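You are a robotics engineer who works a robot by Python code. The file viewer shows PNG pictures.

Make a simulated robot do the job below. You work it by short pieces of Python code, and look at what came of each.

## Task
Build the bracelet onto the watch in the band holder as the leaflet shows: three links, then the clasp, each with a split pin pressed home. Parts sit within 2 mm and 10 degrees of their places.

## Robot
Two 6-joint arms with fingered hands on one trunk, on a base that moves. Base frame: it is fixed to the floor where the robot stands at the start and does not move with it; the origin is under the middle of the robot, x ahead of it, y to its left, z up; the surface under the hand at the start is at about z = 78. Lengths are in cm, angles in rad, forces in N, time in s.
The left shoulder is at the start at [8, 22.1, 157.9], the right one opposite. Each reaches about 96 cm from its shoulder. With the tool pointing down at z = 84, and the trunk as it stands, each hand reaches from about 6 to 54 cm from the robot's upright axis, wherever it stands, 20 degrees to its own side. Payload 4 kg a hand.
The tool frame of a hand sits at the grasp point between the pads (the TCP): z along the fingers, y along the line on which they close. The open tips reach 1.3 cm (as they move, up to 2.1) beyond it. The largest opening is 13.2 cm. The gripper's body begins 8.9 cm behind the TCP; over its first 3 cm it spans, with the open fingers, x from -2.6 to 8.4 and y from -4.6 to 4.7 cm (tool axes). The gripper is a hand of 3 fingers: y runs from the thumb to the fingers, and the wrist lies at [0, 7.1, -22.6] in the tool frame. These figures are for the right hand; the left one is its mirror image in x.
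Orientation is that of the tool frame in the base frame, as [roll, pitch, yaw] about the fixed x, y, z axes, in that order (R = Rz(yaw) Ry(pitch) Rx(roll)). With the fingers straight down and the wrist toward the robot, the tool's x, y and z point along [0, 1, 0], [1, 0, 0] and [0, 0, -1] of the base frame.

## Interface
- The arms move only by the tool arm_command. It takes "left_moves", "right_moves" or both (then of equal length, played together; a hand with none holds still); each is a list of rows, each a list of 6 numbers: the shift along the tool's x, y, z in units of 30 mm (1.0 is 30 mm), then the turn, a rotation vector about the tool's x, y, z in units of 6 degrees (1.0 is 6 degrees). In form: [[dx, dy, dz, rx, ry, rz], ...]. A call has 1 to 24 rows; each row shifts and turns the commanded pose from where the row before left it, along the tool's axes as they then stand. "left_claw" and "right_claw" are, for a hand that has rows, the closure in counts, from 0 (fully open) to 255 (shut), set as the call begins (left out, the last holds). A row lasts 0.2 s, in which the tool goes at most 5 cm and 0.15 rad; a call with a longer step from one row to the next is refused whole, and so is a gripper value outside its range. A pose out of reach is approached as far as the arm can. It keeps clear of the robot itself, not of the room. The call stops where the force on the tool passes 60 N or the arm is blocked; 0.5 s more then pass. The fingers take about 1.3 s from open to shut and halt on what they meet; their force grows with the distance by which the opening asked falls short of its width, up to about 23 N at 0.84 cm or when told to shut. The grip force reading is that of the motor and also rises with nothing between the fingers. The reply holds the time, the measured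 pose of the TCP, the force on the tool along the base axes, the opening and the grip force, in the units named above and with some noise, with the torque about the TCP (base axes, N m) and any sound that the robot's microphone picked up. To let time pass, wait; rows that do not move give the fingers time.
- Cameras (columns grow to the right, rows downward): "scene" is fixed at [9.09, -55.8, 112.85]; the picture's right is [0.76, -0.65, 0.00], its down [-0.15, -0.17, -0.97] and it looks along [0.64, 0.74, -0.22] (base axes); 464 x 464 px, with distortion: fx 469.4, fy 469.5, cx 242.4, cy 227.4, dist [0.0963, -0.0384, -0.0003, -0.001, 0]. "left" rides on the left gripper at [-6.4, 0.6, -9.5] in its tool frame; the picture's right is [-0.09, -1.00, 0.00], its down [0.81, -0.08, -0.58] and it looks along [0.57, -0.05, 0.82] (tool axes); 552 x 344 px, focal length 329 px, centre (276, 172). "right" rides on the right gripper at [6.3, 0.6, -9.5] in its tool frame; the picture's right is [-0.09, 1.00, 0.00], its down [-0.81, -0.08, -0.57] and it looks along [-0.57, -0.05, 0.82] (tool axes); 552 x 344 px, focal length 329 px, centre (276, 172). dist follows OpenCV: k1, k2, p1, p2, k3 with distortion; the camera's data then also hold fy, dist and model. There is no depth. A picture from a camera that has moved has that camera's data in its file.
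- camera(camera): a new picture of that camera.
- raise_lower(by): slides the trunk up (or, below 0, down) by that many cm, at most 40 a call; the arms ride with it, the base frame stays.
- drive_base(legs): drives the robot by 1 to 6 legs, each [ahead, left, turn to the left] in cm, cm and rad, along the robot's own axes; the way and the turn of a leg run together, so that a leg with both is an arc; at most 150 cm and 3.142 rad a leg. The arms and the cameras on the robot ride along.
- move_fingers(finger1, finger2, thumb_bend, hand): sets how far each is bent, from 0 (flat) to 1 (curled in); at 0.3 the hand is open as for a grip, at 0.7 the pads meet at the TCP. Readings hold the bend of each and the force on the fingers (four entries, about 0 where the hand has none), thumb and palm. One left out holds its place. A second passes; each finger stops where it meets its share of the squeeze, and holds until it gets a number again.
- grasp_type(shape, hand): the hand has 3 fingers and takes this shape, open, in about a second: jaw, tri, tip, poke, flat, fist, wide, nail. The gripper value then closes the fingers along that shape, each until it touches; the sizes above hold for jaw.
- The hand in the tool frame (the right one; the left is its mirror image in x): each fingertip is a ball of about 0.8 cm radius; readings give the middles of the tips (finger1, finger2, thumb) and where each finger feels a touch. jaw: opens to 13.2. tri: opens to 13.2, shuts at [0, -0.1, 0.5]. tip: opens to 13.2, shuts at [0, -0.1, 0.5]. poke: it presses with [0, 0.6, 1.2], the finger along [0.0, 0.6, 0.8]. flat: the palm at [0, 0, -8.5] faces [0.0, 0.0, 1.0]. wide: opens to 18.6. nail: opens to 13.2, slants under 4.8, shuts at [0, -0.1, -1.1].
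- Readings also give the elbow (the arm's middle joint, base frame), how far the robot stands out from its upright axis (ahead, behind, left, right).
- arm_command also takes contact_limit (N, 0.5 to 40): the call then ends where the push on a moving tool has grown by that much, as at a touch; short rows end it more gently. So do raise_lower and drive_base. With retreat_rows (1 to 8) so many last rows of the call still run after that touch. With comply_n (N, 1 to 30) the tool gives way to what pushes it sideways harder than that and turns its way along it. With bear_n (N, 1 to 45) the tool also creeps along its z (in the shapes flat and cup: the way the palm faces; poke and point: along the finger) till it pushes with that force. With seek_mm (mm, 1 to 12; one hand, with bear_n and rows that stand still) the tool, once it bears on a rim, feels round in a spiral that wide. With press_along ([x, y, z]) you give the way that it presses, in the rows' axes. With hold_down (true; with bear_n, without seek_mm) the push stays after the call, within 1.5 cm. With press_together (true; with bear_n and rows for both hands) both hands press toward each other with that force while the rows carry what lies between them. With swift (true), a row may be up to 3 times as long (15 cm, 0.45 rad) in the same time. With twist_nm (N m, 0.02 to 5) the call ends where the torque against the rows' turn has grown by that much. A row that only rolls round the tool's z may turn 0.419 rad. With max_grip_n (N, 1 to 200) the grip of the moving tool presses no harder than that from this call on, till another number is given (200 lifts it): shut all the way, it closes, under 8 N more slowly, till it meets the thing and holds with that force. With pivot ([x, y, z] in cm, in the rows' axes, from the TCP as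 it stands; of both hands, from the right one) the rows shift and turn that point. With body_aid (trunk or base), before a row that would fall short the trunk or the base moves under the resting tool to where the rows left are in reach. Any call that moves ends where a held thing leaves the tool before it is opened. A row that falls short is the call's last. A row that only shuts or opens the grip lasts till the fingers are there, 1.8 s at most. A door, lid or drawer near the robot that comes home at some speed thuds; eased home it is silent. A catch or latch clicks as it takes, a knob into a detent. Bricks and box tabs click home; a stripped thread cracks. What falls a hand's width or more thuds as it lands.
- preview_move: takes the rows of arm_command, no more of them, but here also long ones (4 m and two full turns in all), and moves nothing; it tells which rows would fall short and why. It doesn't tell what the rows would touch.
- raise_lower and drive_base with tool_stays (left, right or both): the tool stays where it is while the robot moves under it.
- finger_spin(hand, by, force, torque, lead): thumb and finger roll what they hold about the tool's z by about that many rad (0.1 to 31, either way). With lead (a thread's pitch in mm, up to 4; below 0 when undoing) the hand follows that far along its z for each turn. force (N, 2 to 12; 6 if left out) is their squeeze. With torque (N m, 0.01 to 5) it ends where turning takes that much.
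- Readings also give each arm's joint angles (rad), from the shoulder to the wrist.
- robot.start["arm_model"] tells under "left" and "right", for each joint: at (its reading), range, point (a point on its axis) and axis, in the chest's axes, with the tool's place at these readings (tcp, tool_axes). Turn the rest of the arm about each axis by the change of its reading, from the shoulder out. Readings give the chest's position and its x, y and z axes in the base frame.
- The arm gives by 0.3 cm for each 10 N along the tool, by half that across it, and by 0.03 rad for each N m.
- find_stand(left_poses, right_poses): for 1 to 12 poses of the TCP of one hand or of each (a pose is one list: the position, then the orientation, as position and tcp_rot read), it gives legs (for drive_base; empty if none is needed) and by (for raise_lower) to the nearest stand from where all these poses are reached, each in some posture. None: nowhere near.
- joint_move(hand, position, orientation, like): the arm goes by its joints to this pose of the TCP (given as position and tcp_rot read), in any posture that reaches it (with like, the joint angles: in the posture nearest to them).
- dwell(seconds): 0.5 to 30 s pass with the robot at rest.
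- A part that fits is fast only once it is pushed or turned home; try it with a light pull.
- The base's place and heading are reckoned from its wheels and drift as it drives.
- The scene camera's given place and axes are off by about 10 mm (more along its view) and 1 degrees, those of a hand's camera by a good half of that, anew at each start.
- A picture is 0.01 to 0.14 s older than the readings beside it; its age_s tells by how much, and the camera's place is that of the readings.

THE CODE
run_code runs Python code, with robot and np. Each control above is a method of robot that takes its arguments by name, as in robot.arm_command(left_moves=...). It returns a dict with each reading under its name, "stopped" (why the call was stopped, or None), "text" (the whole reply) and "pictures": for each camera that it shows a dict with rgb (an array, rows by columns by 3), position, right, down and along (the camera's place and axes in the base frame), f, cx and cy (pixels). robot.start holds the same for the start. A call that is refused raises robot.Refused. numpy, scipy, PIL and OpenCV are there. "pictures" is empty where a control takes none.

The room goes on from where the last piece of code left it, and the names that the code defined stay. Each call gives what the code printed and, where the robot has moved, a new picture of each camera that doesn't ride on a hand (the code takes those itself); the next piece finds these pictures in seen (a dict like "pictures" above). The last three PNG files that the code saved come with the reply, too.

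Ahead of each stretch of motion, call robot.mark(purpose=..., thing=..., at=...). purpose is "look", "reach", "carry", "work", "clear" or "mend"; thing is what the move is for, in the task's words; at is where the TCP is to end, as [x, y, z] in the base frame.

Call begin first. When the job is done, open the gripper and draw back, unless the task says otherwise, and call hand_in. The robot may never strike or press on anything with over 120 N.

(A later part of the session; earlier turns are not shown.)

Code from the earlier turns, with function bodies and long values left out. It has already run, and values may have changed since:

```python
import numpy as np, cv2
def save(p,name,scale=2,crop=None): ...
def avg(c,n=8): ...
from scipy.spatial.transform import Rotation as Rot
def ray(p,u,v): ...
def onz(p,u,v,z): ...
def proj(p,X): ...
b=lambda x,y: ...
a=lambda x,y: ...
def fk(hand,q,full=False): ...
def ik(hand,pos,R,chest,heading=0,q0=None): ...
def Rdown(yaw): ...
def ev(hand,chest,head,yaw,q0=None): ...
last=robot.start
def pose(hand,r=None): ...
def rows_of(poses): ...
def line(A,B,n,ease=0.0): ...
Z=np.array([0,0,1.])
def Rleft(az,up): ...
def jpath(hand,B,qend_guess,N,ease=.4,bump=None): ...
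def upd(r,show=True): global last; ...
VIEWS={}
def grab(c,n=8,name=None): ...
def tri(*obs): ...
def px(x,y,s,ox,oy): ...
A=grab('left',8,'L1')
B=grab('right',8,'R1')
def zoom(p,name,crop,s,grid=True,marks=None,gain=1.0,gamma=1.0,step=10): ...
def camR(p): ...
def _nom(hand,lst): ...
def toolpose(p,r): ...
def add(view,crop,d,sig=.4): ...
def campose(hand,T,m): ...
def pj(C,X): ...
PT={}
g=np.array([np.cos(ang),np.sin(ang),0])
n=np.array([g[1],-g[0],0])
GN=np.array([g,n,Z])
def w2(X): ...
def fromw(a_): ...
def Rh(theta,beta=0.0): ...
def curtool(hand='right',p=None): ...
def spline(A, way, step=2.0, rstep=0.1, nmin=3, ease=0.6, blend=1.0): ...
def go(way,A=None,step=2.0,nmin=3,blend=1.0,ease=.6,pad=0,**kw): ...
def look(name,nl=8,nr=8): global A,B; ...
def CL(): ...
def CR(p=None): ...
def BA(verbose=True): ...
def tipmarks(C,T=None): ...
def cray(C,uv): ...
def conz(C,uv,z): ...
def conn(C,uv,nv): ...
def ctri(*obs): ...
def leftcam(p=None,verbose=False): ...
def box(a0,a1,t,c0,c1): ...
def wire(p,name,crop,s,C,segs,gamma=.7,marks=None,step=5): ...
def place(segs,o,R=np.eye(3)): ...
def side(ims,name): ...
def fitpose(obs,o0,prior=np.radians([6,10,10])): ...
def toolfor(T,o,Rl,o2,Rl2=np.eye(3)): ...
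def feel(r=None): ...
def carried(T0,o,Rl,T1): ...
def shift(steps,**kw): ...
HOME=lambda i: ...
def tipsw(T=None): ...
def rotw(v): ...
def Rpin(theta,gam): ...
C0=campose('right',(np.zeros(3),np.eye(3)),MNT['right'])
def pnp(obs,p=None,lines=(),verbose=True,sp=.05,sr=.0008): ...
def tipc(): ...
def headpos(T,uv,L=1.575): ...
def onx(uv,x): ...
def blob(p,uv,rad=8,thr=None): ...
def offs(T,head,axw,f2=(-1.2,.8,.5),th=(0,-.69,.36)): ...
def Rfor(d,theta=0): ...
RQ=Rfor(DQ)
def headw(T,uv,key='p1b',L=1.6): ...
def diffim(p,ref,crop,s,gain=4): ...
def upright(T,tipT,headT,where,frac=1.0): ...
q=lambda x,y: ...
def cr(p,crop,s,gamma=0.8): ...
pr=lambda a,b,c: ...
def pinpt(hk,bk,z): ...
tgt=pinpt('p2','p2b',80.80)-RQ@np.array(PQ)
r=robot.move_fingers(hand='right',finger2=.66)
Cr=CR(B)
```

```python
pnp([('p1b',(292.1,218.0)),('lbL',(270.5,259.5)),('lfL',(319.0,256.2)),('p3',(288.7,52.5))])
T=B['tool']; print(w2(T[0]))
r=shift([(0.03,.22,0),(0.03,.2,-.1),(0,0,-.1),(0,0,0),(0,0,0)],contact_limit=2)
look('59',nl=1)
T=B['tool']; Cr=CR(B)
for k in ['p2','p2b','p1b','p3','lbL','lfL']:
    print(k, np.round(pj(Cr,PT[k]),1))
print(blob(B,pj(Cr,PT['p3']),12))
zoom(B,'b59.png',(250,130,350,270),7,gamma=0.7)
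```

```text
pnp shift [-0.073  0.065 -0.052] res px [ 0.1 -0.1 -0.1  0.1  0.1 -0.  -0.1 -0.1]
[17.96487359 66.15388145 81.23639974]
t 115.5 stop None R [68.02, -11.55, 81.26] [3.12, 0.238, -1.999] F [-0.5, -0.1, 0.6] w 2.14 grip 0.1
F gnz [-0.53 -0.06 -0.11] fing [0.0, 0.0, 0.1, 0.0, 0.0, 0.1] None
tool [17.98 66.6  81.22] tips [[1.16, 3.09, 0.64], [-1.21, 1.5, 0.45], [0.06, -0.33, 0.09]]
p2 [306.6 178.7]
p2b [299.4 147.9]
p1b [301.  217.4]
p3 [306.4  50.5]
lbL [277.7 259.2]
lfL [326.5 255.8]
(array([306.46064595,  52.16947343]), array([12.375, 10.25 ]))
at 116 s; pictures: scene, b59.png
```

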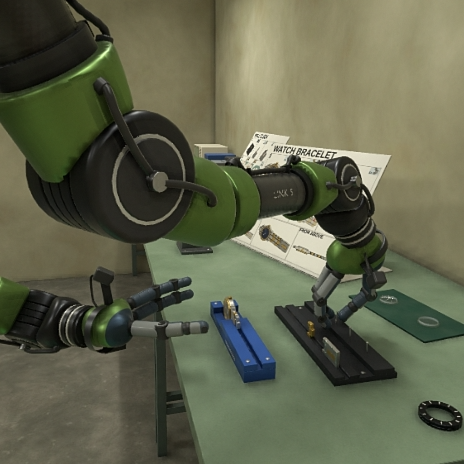

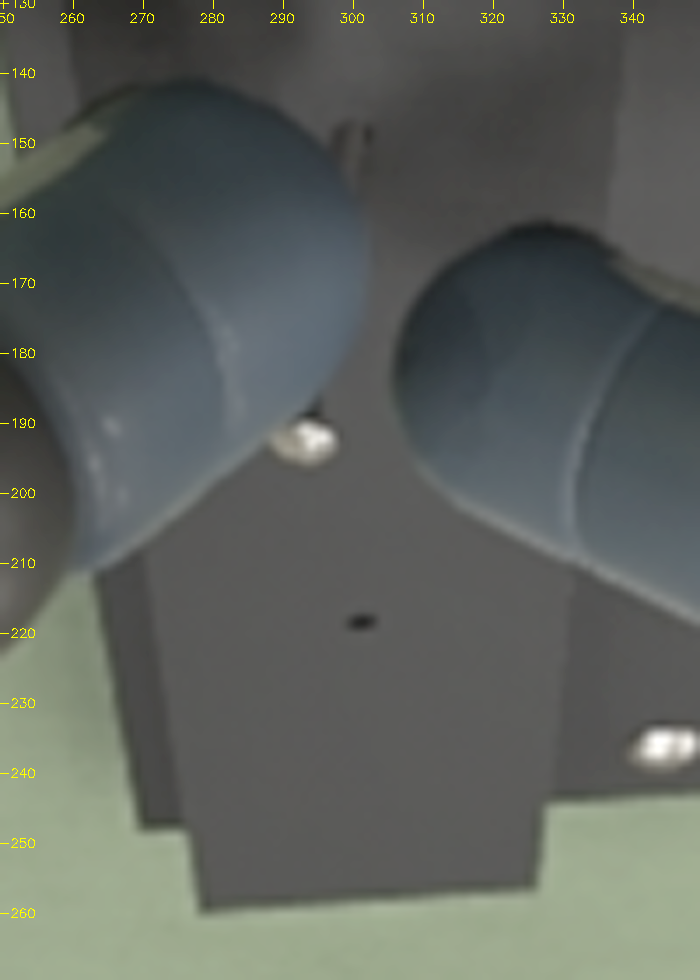

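```python
look('60')
pnp([('p1b',(301.2,218.5)),('lbL',(278.0,260.0)),('lfL',(326.3,256.6)),('p3',(306.5,52.2)),('p2b',(300.2,148.6))])
T=B['tool']; Cr=CR(B); Cl=leftcam(A); print(w2(T[0]))
for zz in [81.2,81.3,81.4,81.5,81.6]:
    X=conz(Cr,(293.2,192.6),zz); v=X-PT['p2b']; print(np.round(w2(X),2), 'len',round(np.linalg.norm(v),2),'lean',round(np.degrees(np.arccos(v[2]/np.linalg.norm(v))),1), np.round(pj(Cl,X),1))
print(pj(Cl,PT['p2b']),pj(Cl,PT['p3']),pj(Cl,PT['p3b']))
zoom(A,'a60.png',(240,50,340,110),10,gamma=0.6,step=5)
zoom(B,'b60.png',(280,140,320,205),14,gamma=0.6,step=5)
```

```text
tool [17.98 66.6  81.22] tips [[1.16, 3.09, 0.64], [-1.21, 1.5, 0.45], [0.06, -0.33, 0.09]]
pnp shift [-0.025  0.005 -0.034] res px [-0.  -0.3 -0.1 -0.   0.4 -0.1  0.3 -0.1 -0.6  0.4]
[17.95782825 66.60675146 81.18370665]
[19.41 66.41 81.2 ] len 1.78 lean 27.7 [267.6  88.2]
[19.27 66.41 81.3 ] len 1.83 lean 23.2 [268.9  87.3]
[19.14 66.41 81.4 ] len 1.88 lean 19.1 [270.2  86.4]
[19.01 66.42 81.5 ] len 1.95 lean 15.7 [271.5  85.5]
[18.88 66.42 81.6 ] len 2.03 lean 13.1 [272.8  84.7]
[273.44932858 104.15177223] [321.16876788  92.91150258] [319.69064469 106.7202029 ]
at 116 s; pictures: a60.png, b60.png
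```

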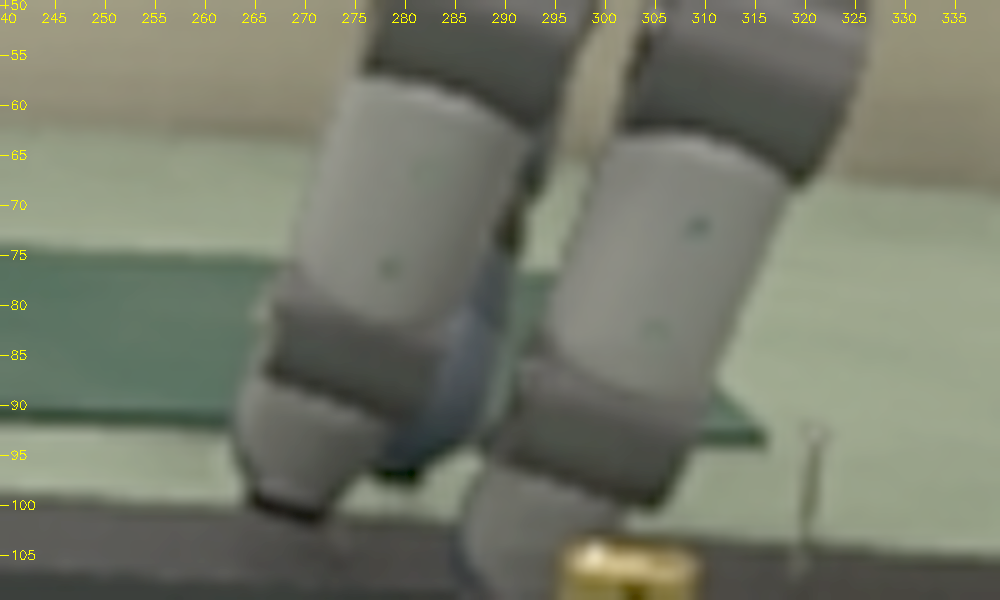

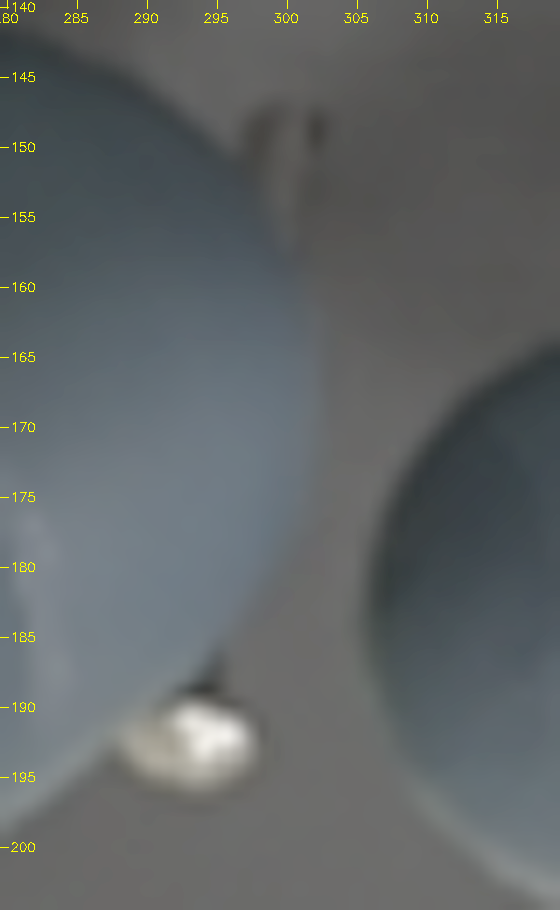

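```python
H2=conz(Cr,(293.2,192.6),81.42)
b=PT['p2b']; L_=np.linalg.norm(H2-b)
pin_w=b+(H2-b)*(L_-.6)/L_
tgt=pin_w-RQ@np.array([-.60,.34,.33])
d=w2(tgt)-w2(T[0]); print(d, 'head px expected',pj(C0,RQ.T@(H2-tgt)))
T60=(T[0].copy(),T[1].copy()); C60=Cr
r=shift([(d[0]*.5,d[1],d[2]*.6),(d[0]*.5,0,d[2]*.4),(0,0,0),(0,0,0)],contact_limit=2)
look('61',nl=1)
T=B['tool']; Cr=CR(B)
for k in ['p2b','p1b','p3','lbL','lfL']:
    print(k, np.round(pj(Cr,PT[k]),1))
print(blob(B,pj(Cr,PT['p3']),12))
zoom(B,'b61.png',(250,130,350,270),7,gamma=0.7)
```

```text
[ 0.36178077  0.02435251 -0.16053399] head px expected [294.00035258 189.9492524 ]
t 116.5 stop None R [68.11, -11.21, 81.05] [3.12, 0.238, -1.999] F [-0.8, 0.4, -0.4] w 2.14 grip 0.1
F gnz [ 0.53 -0.14 -0.07] fing [0.1, 0.0, 0.1, 0.0, 0.1, 0.0] None
tool [18.43 66.62 81.04] tips [[1.16, 3.09, 0.64], [-1.21, 1.5, 0.45], [0.06, -0.33, 0.09]]
p2b [300.  142.8]
p1b [301.4 215.4]
p3 [307.9  36.6]
lbL [277.5 258.5]
lfL [327.4 255. ]
(array([308.43096301,  36.69648836]), array([12.75, 10.75]))
at 117 s; pictures: scene, b61.png
```

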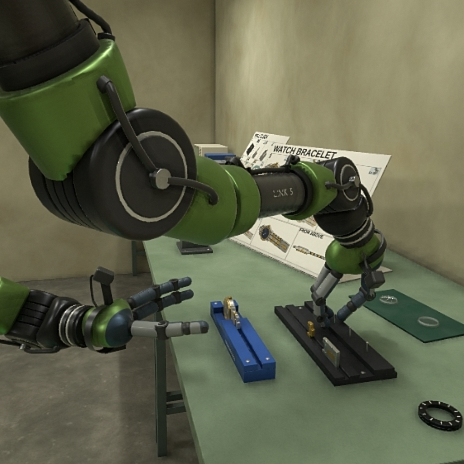

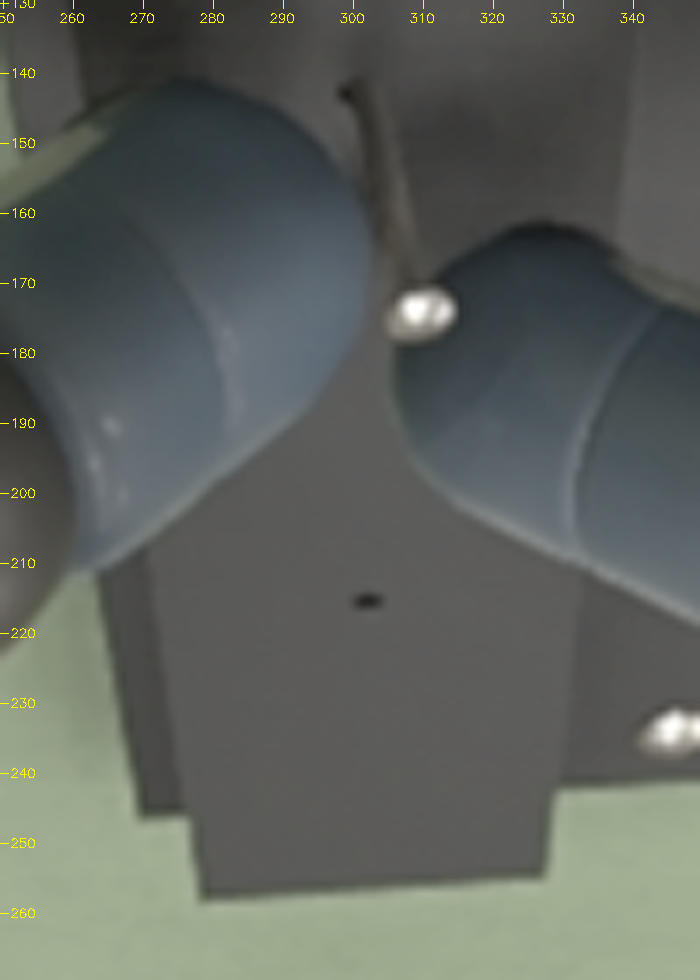

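```python
pnp([('p1b',(302.1,215.4)),('lbL',(278.1,258.4)),('lfL',(327.6,255.0)),('p3',(308.4,36.7)),('p2b',(300.6,142.8))])
T=B['tool']; Cr=CR(B); print(w2(T[0]))
hd,ax=headw(T,(309.7,174.5),'p2b'); print(w2(hd),GN@ax)
print('head tool',T[1].T@(hd-T[0]), 'axis',T[1].T@ax)
print(tipsw())
zoom(B,'b61.png',(290,132,325,185),16,gamma=0.6,step=5)
```

```text
pnp shift [-0.008  0.019  0.005] res px [-0.3 -0.1 -0.3  0.1  0.2 -0.   0.2  0.  -0.1  0. ]
[18.42259723 66.63498587 81.04819329]
[18.71101133 65.82932946 81.21152055] [-0.01816666  0.11096437 -0.99365833]
head tool [-0.32162575  0.80632205 -0.0730914 ] axis [ 0.25254668 -0.13100691  0.9586748 ]
[[17.41994908 63.53584358 80.21553864]
 [19.69174668 65.12131661 80.92709395]
 [18.38833854 66.96315368 80.93987788]]
at 117 s; pictures: b61.png
```

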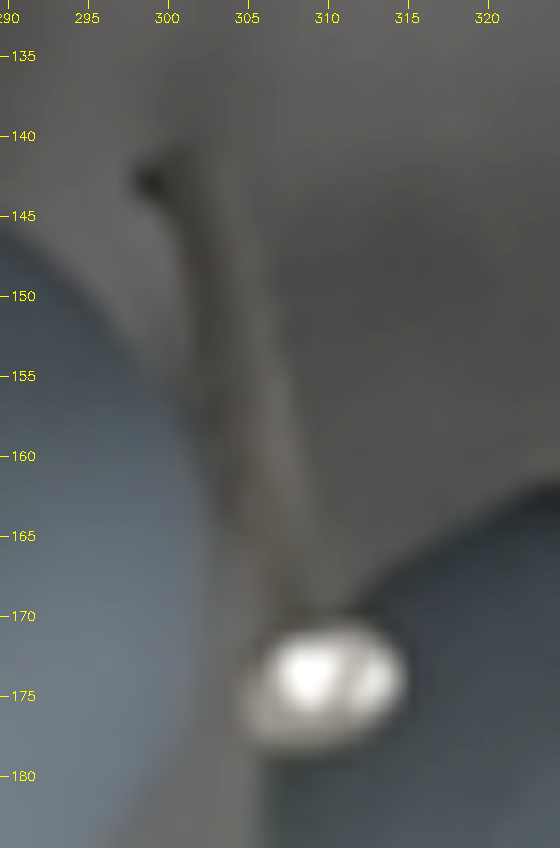

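```python
PT['p2']=hd
tgt=pinpt('p2','p2b',80.70)-RQ@np.array([-.60,.41,.318])
d=w2(tgt)-w2(T[0]); print(w2(tgt),d, 'head px expected',pj(C0,RQ.T@(hd-tgt)))
r=shift([(d[0]*.55,d[1]*.4,d[2]*.4),(d[0]*.35,d[1]*.45,d[2]*.4),(0,d[1]*.05,d[2]*.2),(0,0,0),(0,0,0)],contact_limit=2.5)
look('62',nl=1)
T=B['tool']; Cr=CR(B)
for k in ['p2','p2b','p1b','p3','lbL','lfL']:
    print(k, np.round(pj(Cr,PT[k]),1))
print(blob(B,pj(Cr,PT['p3']),12))
zoom(B,'b62.png',(250,130,350,270),7,gamma=0.7)
```

```text
[18.04464395 66.30130464 80.85953744] [-0.37795329 -0.33368122 -0.18865585] head px expected [300.95836904 186.10154667]
t 118.2 stop None R [67.71, -11.37, 80.92] [3.122, 0.238, -1.999] F [0.4, 0.0, 3.0] w 2.09 grip 1.6
F gnz [-0.07  0.4   1.09] fing [0.0, 0.0, 0.1, 0.0, 2.2, 0.0] [None, None, [0.44, -0.36, 1.16]]
tool [18.04 66.31 80.93] tips [[1.16, 3.09, 0.64], [-1.21, 1.5, 0.45], [0.02, -0.3, 0.21]]
p2 [300.9 184.7]
p2b [292.6 152.7]
p1b [295.8 222. ]
p3 [295.6  55.5]
lbL [273.1 263.5]
lfL [322.5 260.1]
(array([298.23986397,  55.19509377]), array([12.75, 10.  ]))
at 118 s; pictures: scene, b62.png
```

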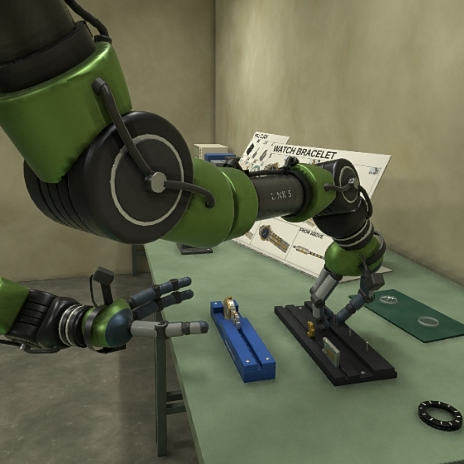

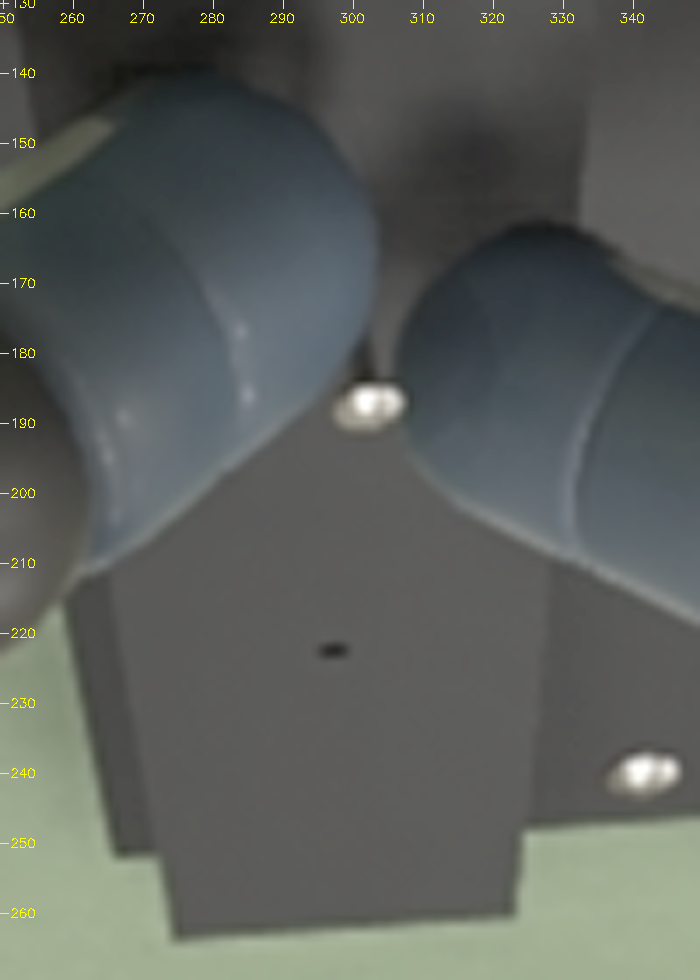

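```python
pnp([('p1b',(297.1,222.5)),('lbL',(274.3,264.2)),('lfL',(323.4,260.7)),('p3',(298.2,55.3))])
T=B['tool']; Cr=CR(B); print(w2(T[0]))
hd,ax=headw(T,(302.3,187.6),'p2b'); print(w2(hd),GN@ax)
ht=T[1].T@(hd-T[0]); at=T[1].T@ax
print('head tool',ht, 'axis',at,'pinch', ht+at*.5)
offs(T,hd,ax,f2=(-1.2,1.1,.5),th=(0.02,-.24,.12))
# same analysis for the failed try
T54=VIEWS['R54']['tool']; h4,a4=headw(T54,(301.8,186.6),'p2b'); print(w2(T54[0]),T54[1].T@(h4-T54[0])+T54[1].T@a4*.45)
```

```text
pnp shift [ 0.022  0.06  -0.045] res px [-0.1 -0.  -0.2 -0.2  0.2 -0.1 -0.   0.1]
[18.05902134 66.36944957 80.88758813]
[18.86064498 65.84417209 81.20331028] [-0.1116877   0.10168772 -0.98852692]
head tool [-0.85510863  0.52489855 -0.10708932] axis [ 0.34178111 -0.11996336  0.93209145] pinch [-0.68421807  0.46491687  0.3589564 ]
head [-0.86  0.52 -0.11] lateral -0.051 along line -0.051 below head 0.485 tilt to line 6.9
[17.93428787 66.42637384 80.95383777] [-0.72661744  0.47574302  0.37734196]
at 118 s; pictures: none, as the robot has not moved
```

```python
r=shift([(.08,.04,.01),(0,0,0),(0,0,0)],contact_limit=2.5)
look('63',nl=1)
T=B['tool']; Cr=CR(B)
print(blob(B,pj(Cr,PT['p3']),12))
zoom(B,'b63.png',(250,130,350,270),7,gamma=0.7)
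```

```text
t 119.4 stop None R [67.87, -11.35, 80.92] [3.122, 0.238, -1.999] F [0.6, 0.0, 1.9] w 1.93 grip 1.0
F gnz [0.3  0.3  1.11] fing [0.0, 0.1, 0.0, 0.1, 1.8, 0.1] [None, None, [0.45, -0.09, 1.14]]
tool [18.12 66.45 80.88] tips [[1.16, 3.09, 0.64], [-1.21, 1.5, 0.45], [-0.02, -0.09, 0.22]]
(array([302.45518302,  53.58803549]), array([12.5  , 10.125]))
at 119 s; pictures: scene, b63.png
```

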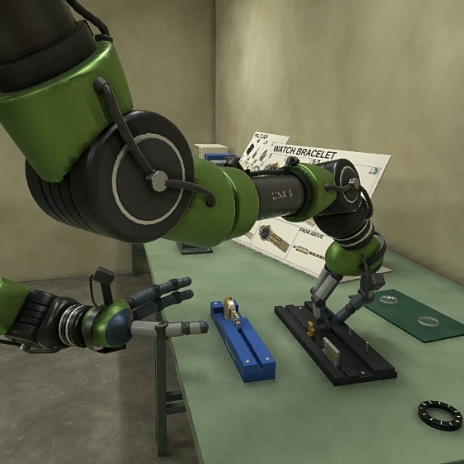

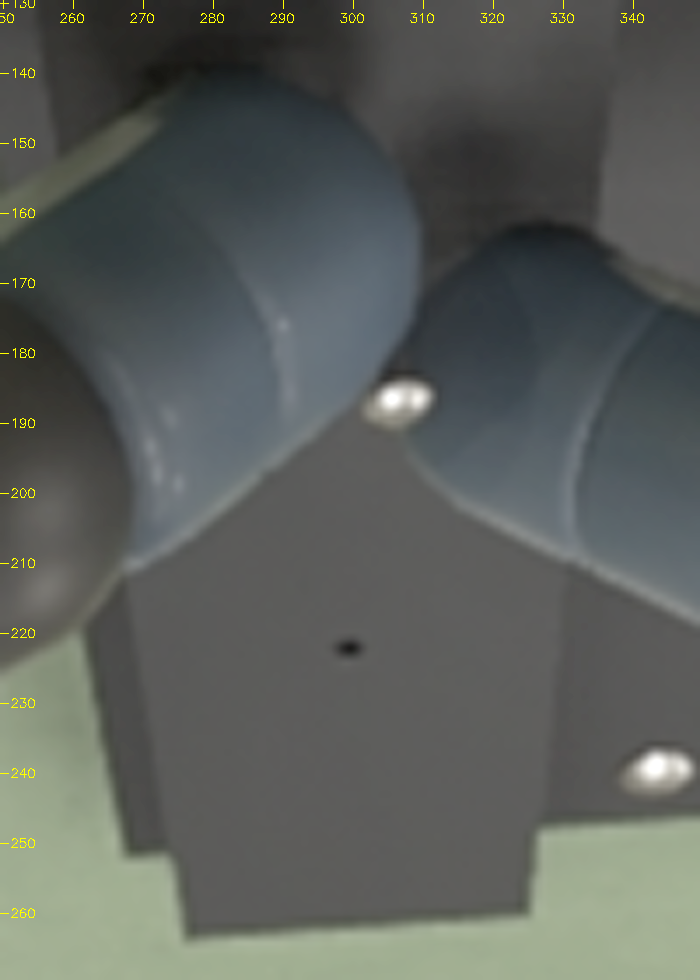

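```python
pnp([('p1b',(299.3,222.2)),('lbL',(276.0,264.1)),('lfL',(325.3,260.5)),('p3',(302.4,53.7))])
T=B['tool']; Cr=CR(B); print(w2(T[0]))
hd,ax=headw(T,(306.5,187.3),'p2b'); print(w2(hd),GN@ax)
ht=T[1].T@(hd-T[0]); at=T[1].T@ax
print('head tool',ht, 'axis',at,'pinch', ht+at*.5)
offs(T,hd,ax,f2=(-1.2,1.25,.5),th=(0.0,-.03,.1))
print(last['right_bend'])
```

```text
pnp shift [-0.017  0.02  -0.015] res px [-0.2  0.  -0.2 -0.2  0.1  0.1  0.1 -0. ]
[18.1050013  66.47291538 80.86568458]
[18.89121098 65.79779509 81.19408391] [-0.13079145  0.13067335 -0.98276044]
head tool [-0.84360446  0.67494069 -0.12060597] axis [ 0.35879558 -0.14809668  0.9215927 ] pinch [-0.66420667  0.60089235  0.34019038]
head [-0.84  0.67 -0.12] lateral -0.057 along line -0.001 below head 0.478 tilt to line 8.0
[0.56, 0.66, 0.72]
at 119 s; pictures: none, as the robot has not moved
```

```python
r=robot.move_fingers(hand='right',finger2=.695); upd(r); feel(r)
look('64',nl=1)
zoom(B,'b64.png',(275,160,325,210),14,gamma=0.7,step=5)
```

```text
t 120.9 stop None R [67.9, -11.27, 80.86] [3.12, 0.238, -1.999] F [0.1, 0.6, 0.7] w 1.93 grip 0.7
F gnz [ 0.03 -0.05  1.51] fing [0.1, 0.3, 0.0, 0.0, 1.2, 0.0] [None, None, [0.3, 0.05, 1.01]]
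tool [18.14 66.39 80.88] tips [[1.16, 3.09, 0.64], [-1.18, 1.25, 0.45], [0.0, -0.11, 0.18]]
at 121 s; pictures: scene, b64.png
```

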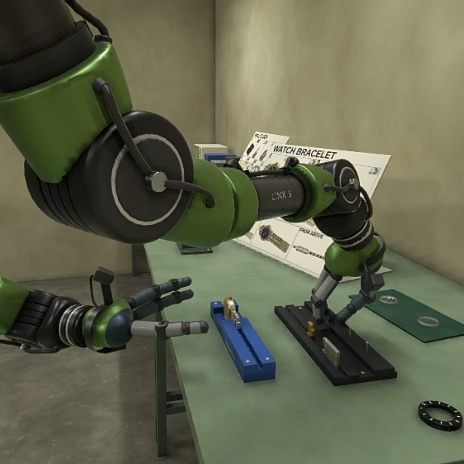

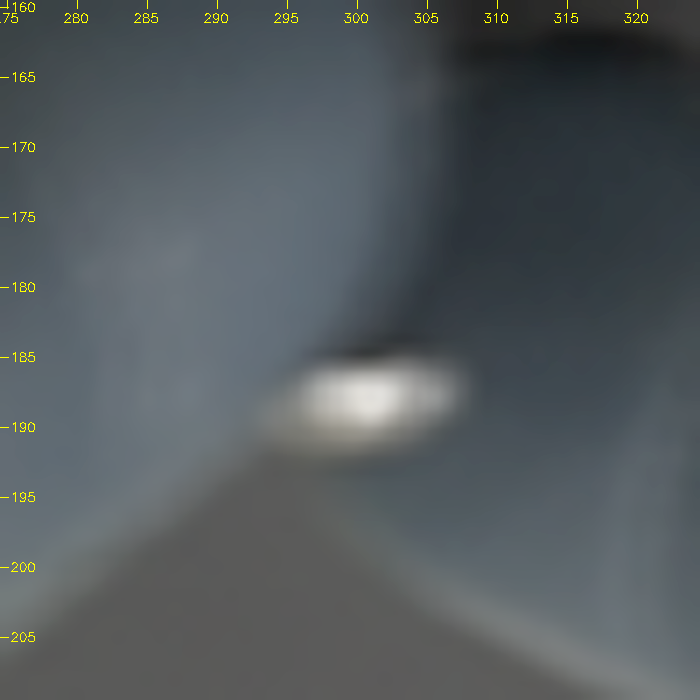

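```python
look('65',nl=1)
print(last['right_finger forces'],last['right_bend'],last['right_touch'] if 'right_touch' in last else None,last['clock'])
zoom(B,'b65.png',(275,160,325,210),14,gamma=0.7,step=5)
```

```text
tool [18.14 66.41 80.91] tips [[1.16, 3.09, 0.64], [-1.18, 1.25, 0.45], [0.0, -0.11, 0.18]]
[0.1, 0.3, 0.0, 0.0, 1.2, 0.0] [0.56, 0.68, 0.74] [None, None, [0.3, 0.05, 1.01]] 120.9
at 122 s; pictures: b65.png
```

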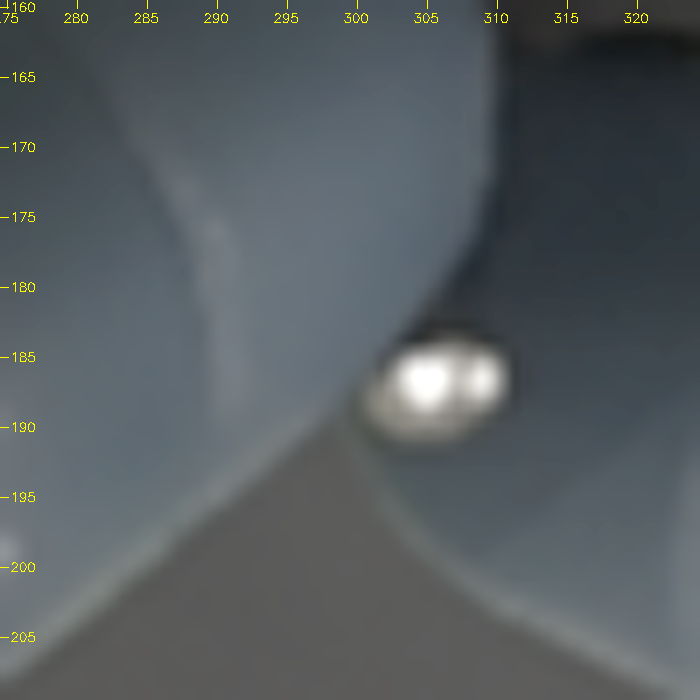

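```python
r=robot.dwell(seconds=0.5); upd(r); feel(r); print(r['right_fingertips'],r['right_bend'])
look('66',nl=1)
zoom(B,'b66.png',(275,160,325,210),14,gamma=0.7,step=5)
```

```text
t 122.5 stop None R [67.88, -11.25, 80.84] [3.12, 0.238, -1.999] F [-0.1, 0.7, 2.4] w 2.04 grip 2.0
F gnz [ 0.41 -0.32  0.95] fing [0.0, 2.6, 0.0, 0.0, 0.8, 0.0] [None, [-0.72, 0.67, 1.1], [-0.56, 0.31, 0.17]]
[[1.16, 3.09, 0.64], [-1.24, 0.89, 0.48], [-0.02, -0.14, -0.02]] [0.56, 0.69, 0.76]
tool [18.14 66.37 80.89] tips [[1.16, 3.09, 0.64], [-1.24, 0.89, 0.48], [-0.02, -0.14, -0.02]]
at 123 s; pictures: scene, b66.png
```

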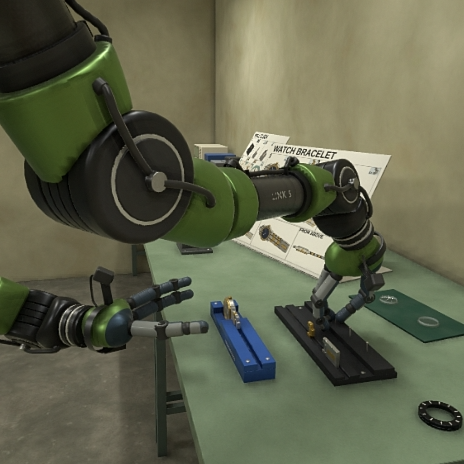

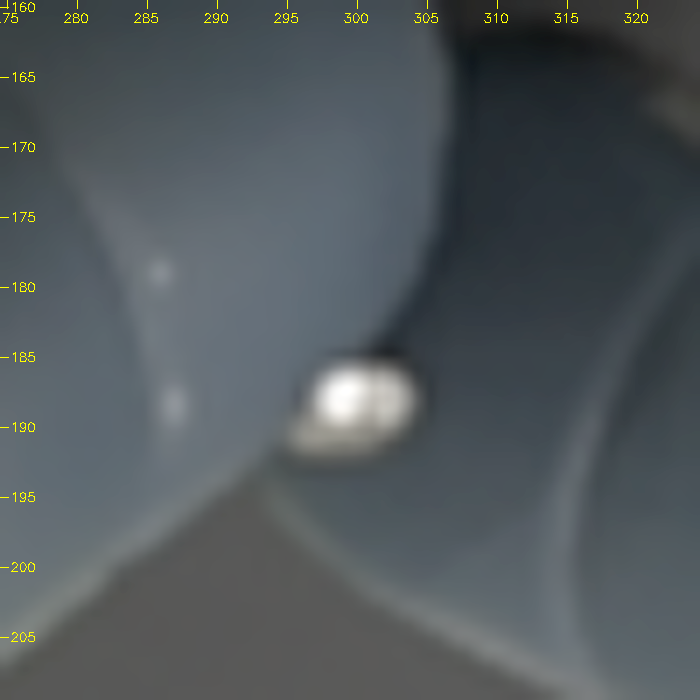

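```python
robot.mark(purpose='carry',thing='split pin (second)',at=[float(x) for x in fromw([19.3,49.8,83.3])])
r=shift([(.02,0,.15),(.02,0,.25),(0,0,0),(0,0,0)])
look('67',nl=1)
zoom(B,'b67.png',(265,130,335,210),10,gamma=0.7,step=5)
```

```text
t 124.0 stop None R [67.79, -11.2, 81.21] [3.12, 0.238, -1.999] F [-0.2, -1.0, 0.3] w 1.99 grip 0.9
F gnz [-0.   -0.1  -0.03] fing [0.1, 0.7, 0.1, 0.0, 0.7, 0.1] [None, [-0.73, 0.48, 0.32], [-0.57, 0.5, 0.17]]
tool [18.19 66.24 81.27] tips [[1.16, 3.09, 0.64], [-1.2, 1.03, 0.58], [-0.02, -0.14, -0.02]]
at 124 s; pictures: scene, b67.png
```

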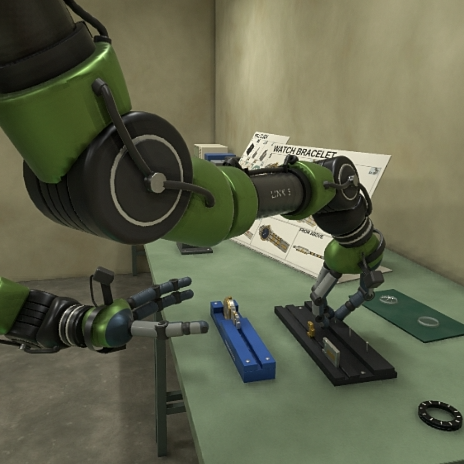

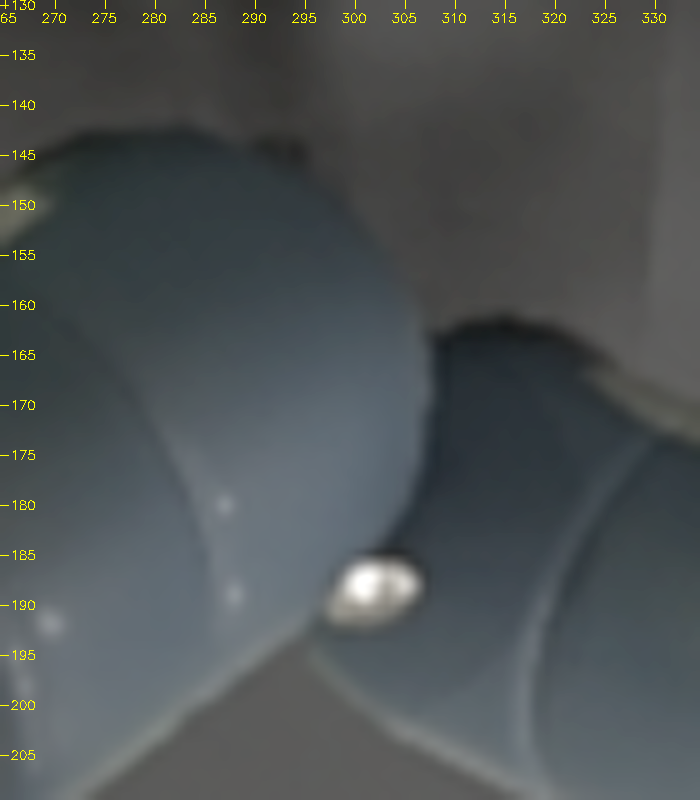

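```python
RI=Rot.from_euler('xyz',[3.086,0.35,-2.021]).as_matrix()
Tn=curtool()
hov=fromw([19.28,49.85,84.55])
way=[(Tn[0]+1.2*Z+.08*g,Tn[1]),(Tn[0]+3.2*Z+.1*g-0.8*n,Tn[1]),(hov+.6*Z+1.5*n,RI),(hov,RI)]
r=go(way,A=Tn,step=1.4,blend=0.6,pad=2); feel(r)
look('68')
T=B['tool']; Cr=CR(B); Cl=leftcam(A)
print(pj(Cr,HOME(0)),pj(Cr,HOME(1)),pj(Cl,HOME(1)))
zoom(B,'b68.png',(250,100,340,220),8,gamma=0.7,step=5)
zoom(A,'a68.png',(235,90,305,160),12,gamma=0.7,step=5)
```

```text
t 127.3 stop None R [53.5, -3.48, 84.47] [3.085, 0.348, -2.021] F [0.2, -0.3, 0.3] w 2.01 grip 0.8
F gnz [ 0.29 -0.49  0.21] fing [0.0, 0.7, 0.0, 0.0, 0.6, 0.1] [None, [-0.68, 0.53, 0.2], [-0.58, 0.48, 0.2]]
tool [19.29 50.02 84.5 ] tips [[1.16, 3.09, 0.64], [-1.15, 0.93, 0.58], [-0.02, -0.14, -0.02]]
[294.60761283 145.16052656] [293.69593914 126.50908727] [265.53690789 140.01206827]
at 127 s; pictures: scene, b68.png, a68.png
```

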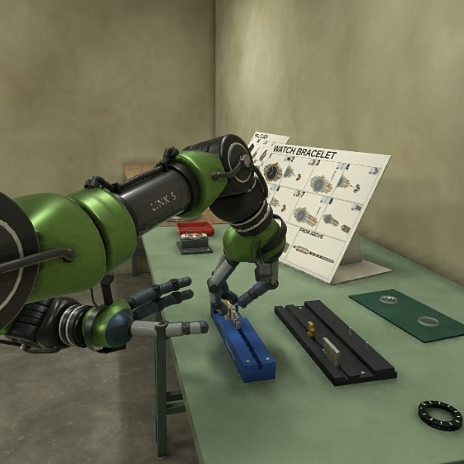

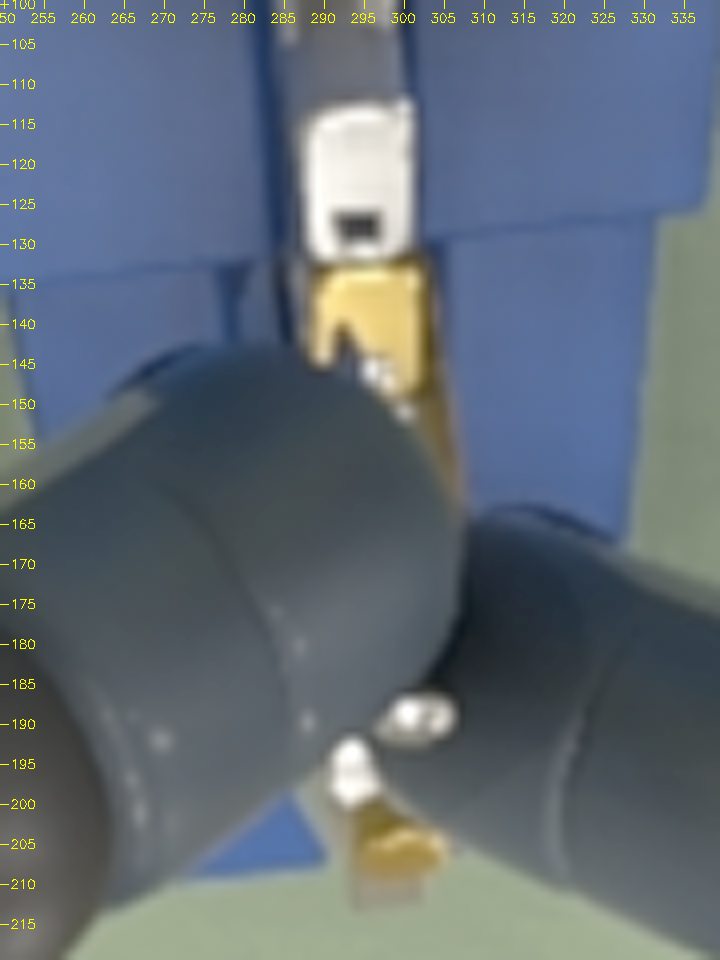

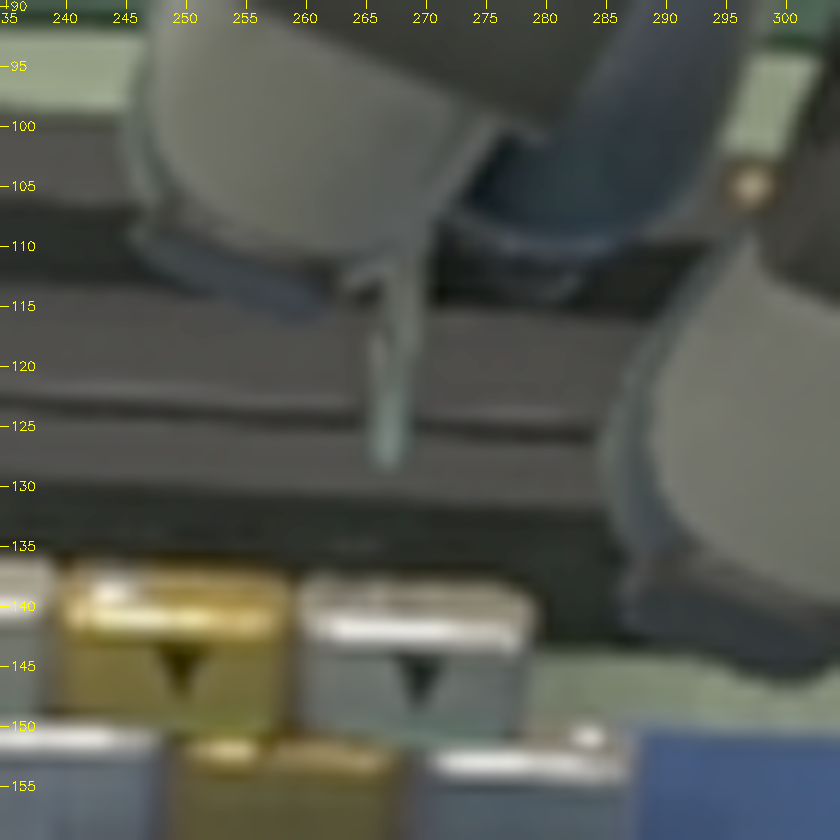

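```python
zoom(B,'z1.png',(280,118,310,153),22,gamma=1.0,step=5)
zoom(A,'z2.png',(255,105,285,147),20,gamma=0.7,step=5)
def relpin(Xh,hl,hr,tl,tr,headr,L=2.35,sl=None):
    bl=pj(Cl,Xh)-np.array(hl); br=pj(Cr,Xh)-np.array(hr)
    tip=ctri((Cl,np.array(tl)+bl),(Cr,np.array(tr)+br))
    if isinstance(tip,tuple): print('tri',tip[1:]); tip=tip[0]
    # head on the right camera's ray at distance L from the tip
    best=None
    for zz in np.arange(tip[2]+1.5,tip[2]+2.5,.005):
        X=conz(Cr,np.array(headr)+br,zz); e=abs(np.linalg.norm(X-tip)-L)
        if best is None or e<best[0]: best=(e,X)
    head=best[1]
    ax=GN@(head-tip)/L
    print('bias',bl.round(1),br.round(1),'tip-hole',(w2(tip)-w2(Xh)).round(3),'head-tip',(w2(head)-w2(tip)).round(2),'tilt g,n deg',np.degrees(ax[:2]).round(1))
    print('left px of axis at .5,1.0',(pj(Cl,tip+(head-tip)*.5/L)-bl).round(1),(pj(Cl,tip+(head-tip)*1.0/L)-bl).round(1), 'resid tip',(pj(Cl,tip)-bl-np.array(tl)).round(1),(pj(Cr,tip)-br-np.array(tr)).round(1))
    return tip,head
Xh=fromw([20.05,49.52,82.04])
tip,head=relpin(Xh,(263.7,139.6),(294.2,127.8),(266.8,128.6),(292.3,140.0),(301.5,189.5))
print('tool',T[1].T@(tip-T[0]),T[1].T@(head-T[0]))
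```

```text
tri ([0.04, 0.04],)
bias [0.3 0.1] [-1.2  0.3] tip-hole [-0.121  0.142  0.685] head-tip [ 0.01 -0.06  2.35] tilt g,n deg [ 0.3 -1.4]
left px of axis at .5,1.0 [266.9 120. ] [267.4 111.8] resid tip [-0.4 -0.6] [ 0.2 -1. ]
tool [0.0107069  0.25975504 1.90742889] [-0.80304531  0.44522374 -0.29016329]
at 127 s; pictures: z1.png, z2.png
```

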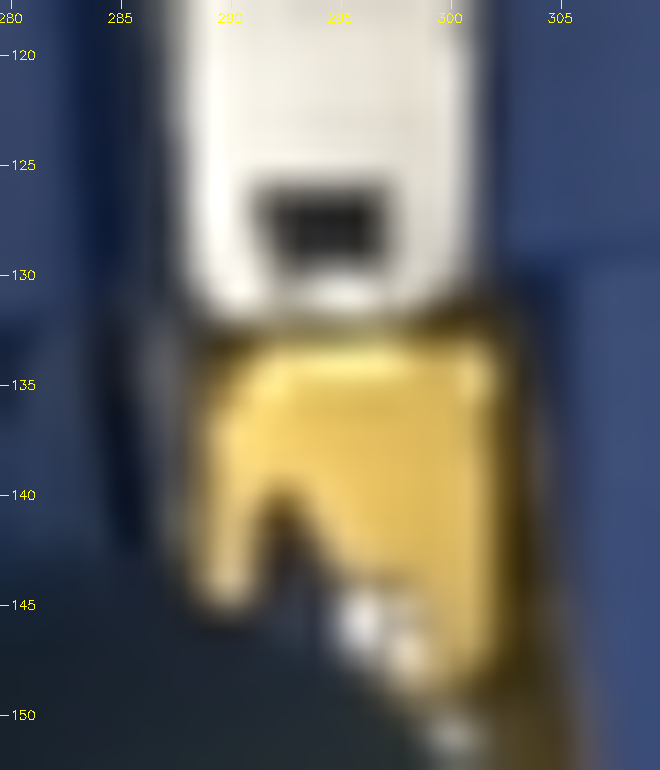

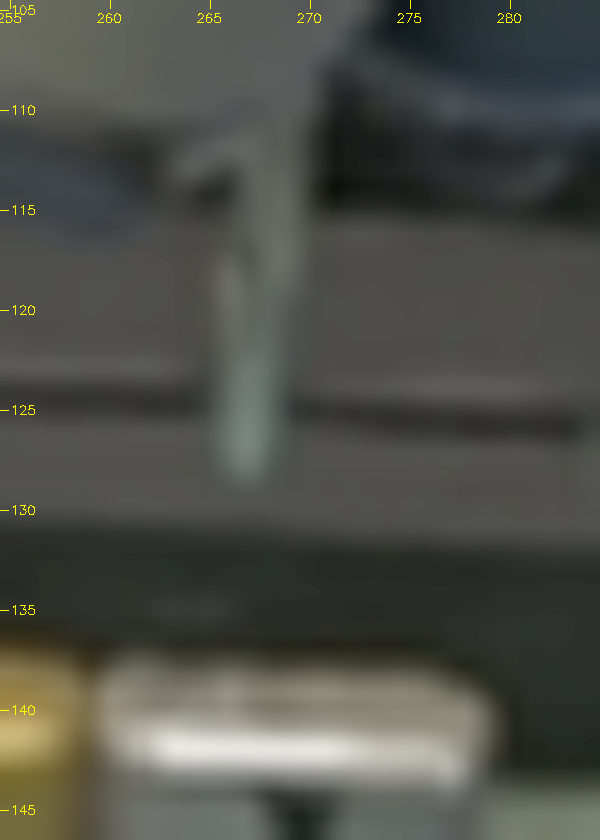

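```python
r=shift([(.09,-.08,-.2),(.05,-.04,-.22),(0,0,0),(0,0,0)],contact_limit=1.5)
look('69')
T=B['tool']; Cr=CR(B); Cl=leftcam(A)
zoom(B,'z1.png',(280,120,310,155),22,gamma=1.0,step=5)
zoom(A,'z2.png',(252,110,282,147),20,gamma=0.7,step=5)
```

```text
t 128.3 stop None R [53.32, -3.3, 84.09] [3.084, 0.352, -2.022] F [-0.2, 0.1, -1.1] w 2.01 grip 0.7
F gnz [-0.02  0.15 -0.2 ] fing [0.1, 0.7, 0.0, 0.0, 0.7, 0.1] [None, [-0.68, 0.51, 0.17], [-0.66, 0.39, 0.14]]
tool [19.37 49.82 84.05] tips [[1.16, 3.09, 0.64], [-1.15, 0.93, 0.58], [-0.02, -0.14, -0.02]]
at 128 s; pictures: scene, z1.png, z2.png
```

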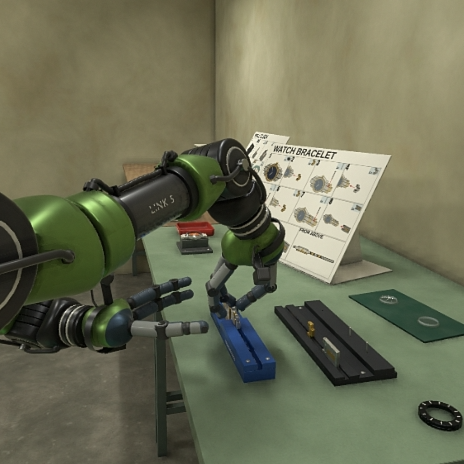

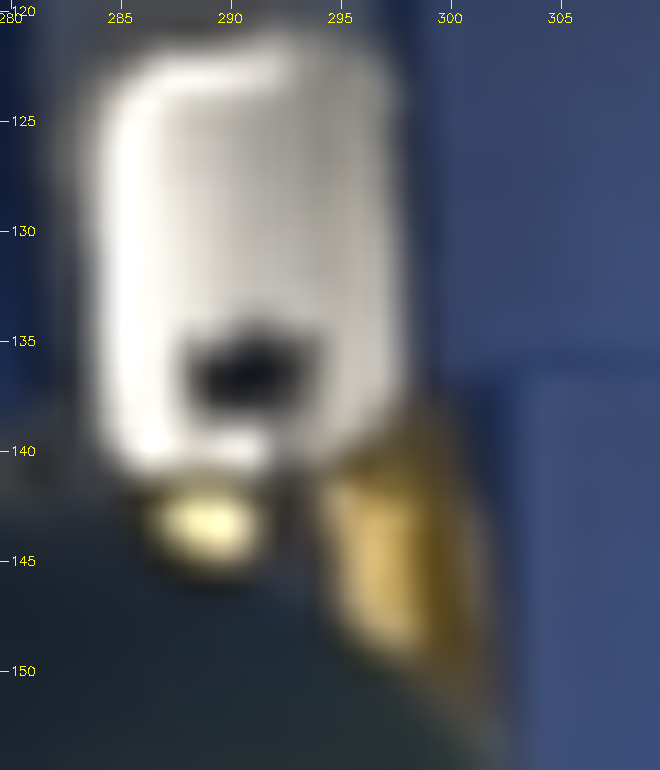

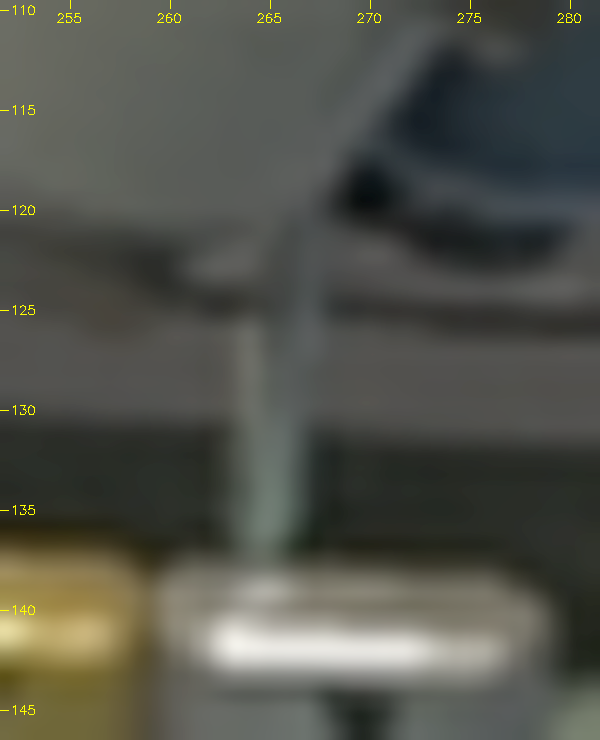

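```python
r=shift([(.04,.03,-.05)]+[(0,0,-.12)]*7+[(0,0,0)]*2,contact_limit=1.5)
look('70')
T=B['tool']; Cr=CR(B); Cl=leftcam(A)
zoom(B,'z1.png',(265,130,325,205),10,gamma=0.8,step=5)
zoom(A,'z2.png',(242,110,302,160),14,gamma=0.7,step=5)
```

```text
t 130.5 stop None R [53.5, -3.09, 83.15] [3.084, 0.352, -2.022] F [0.7, 1.6, -0.5] w 2.01 grip 1.0
F gnz [-0.03  0.41  0.3 ] fing [0.0, 0.7, 0.0, 0.0, 0.8, 0.0] [None, [-0.69, 0.52, 0.19], [-0.58, 0.41, 0.21]]
tool [19.56 49.87 83.19] tips [[1.16, 3.09, 0.64], [-1.18, 0.95, 0.37], [-0.02, -0.14, -0.02]]
at 131 s; pictures: scene, z1.png, z2.png
```

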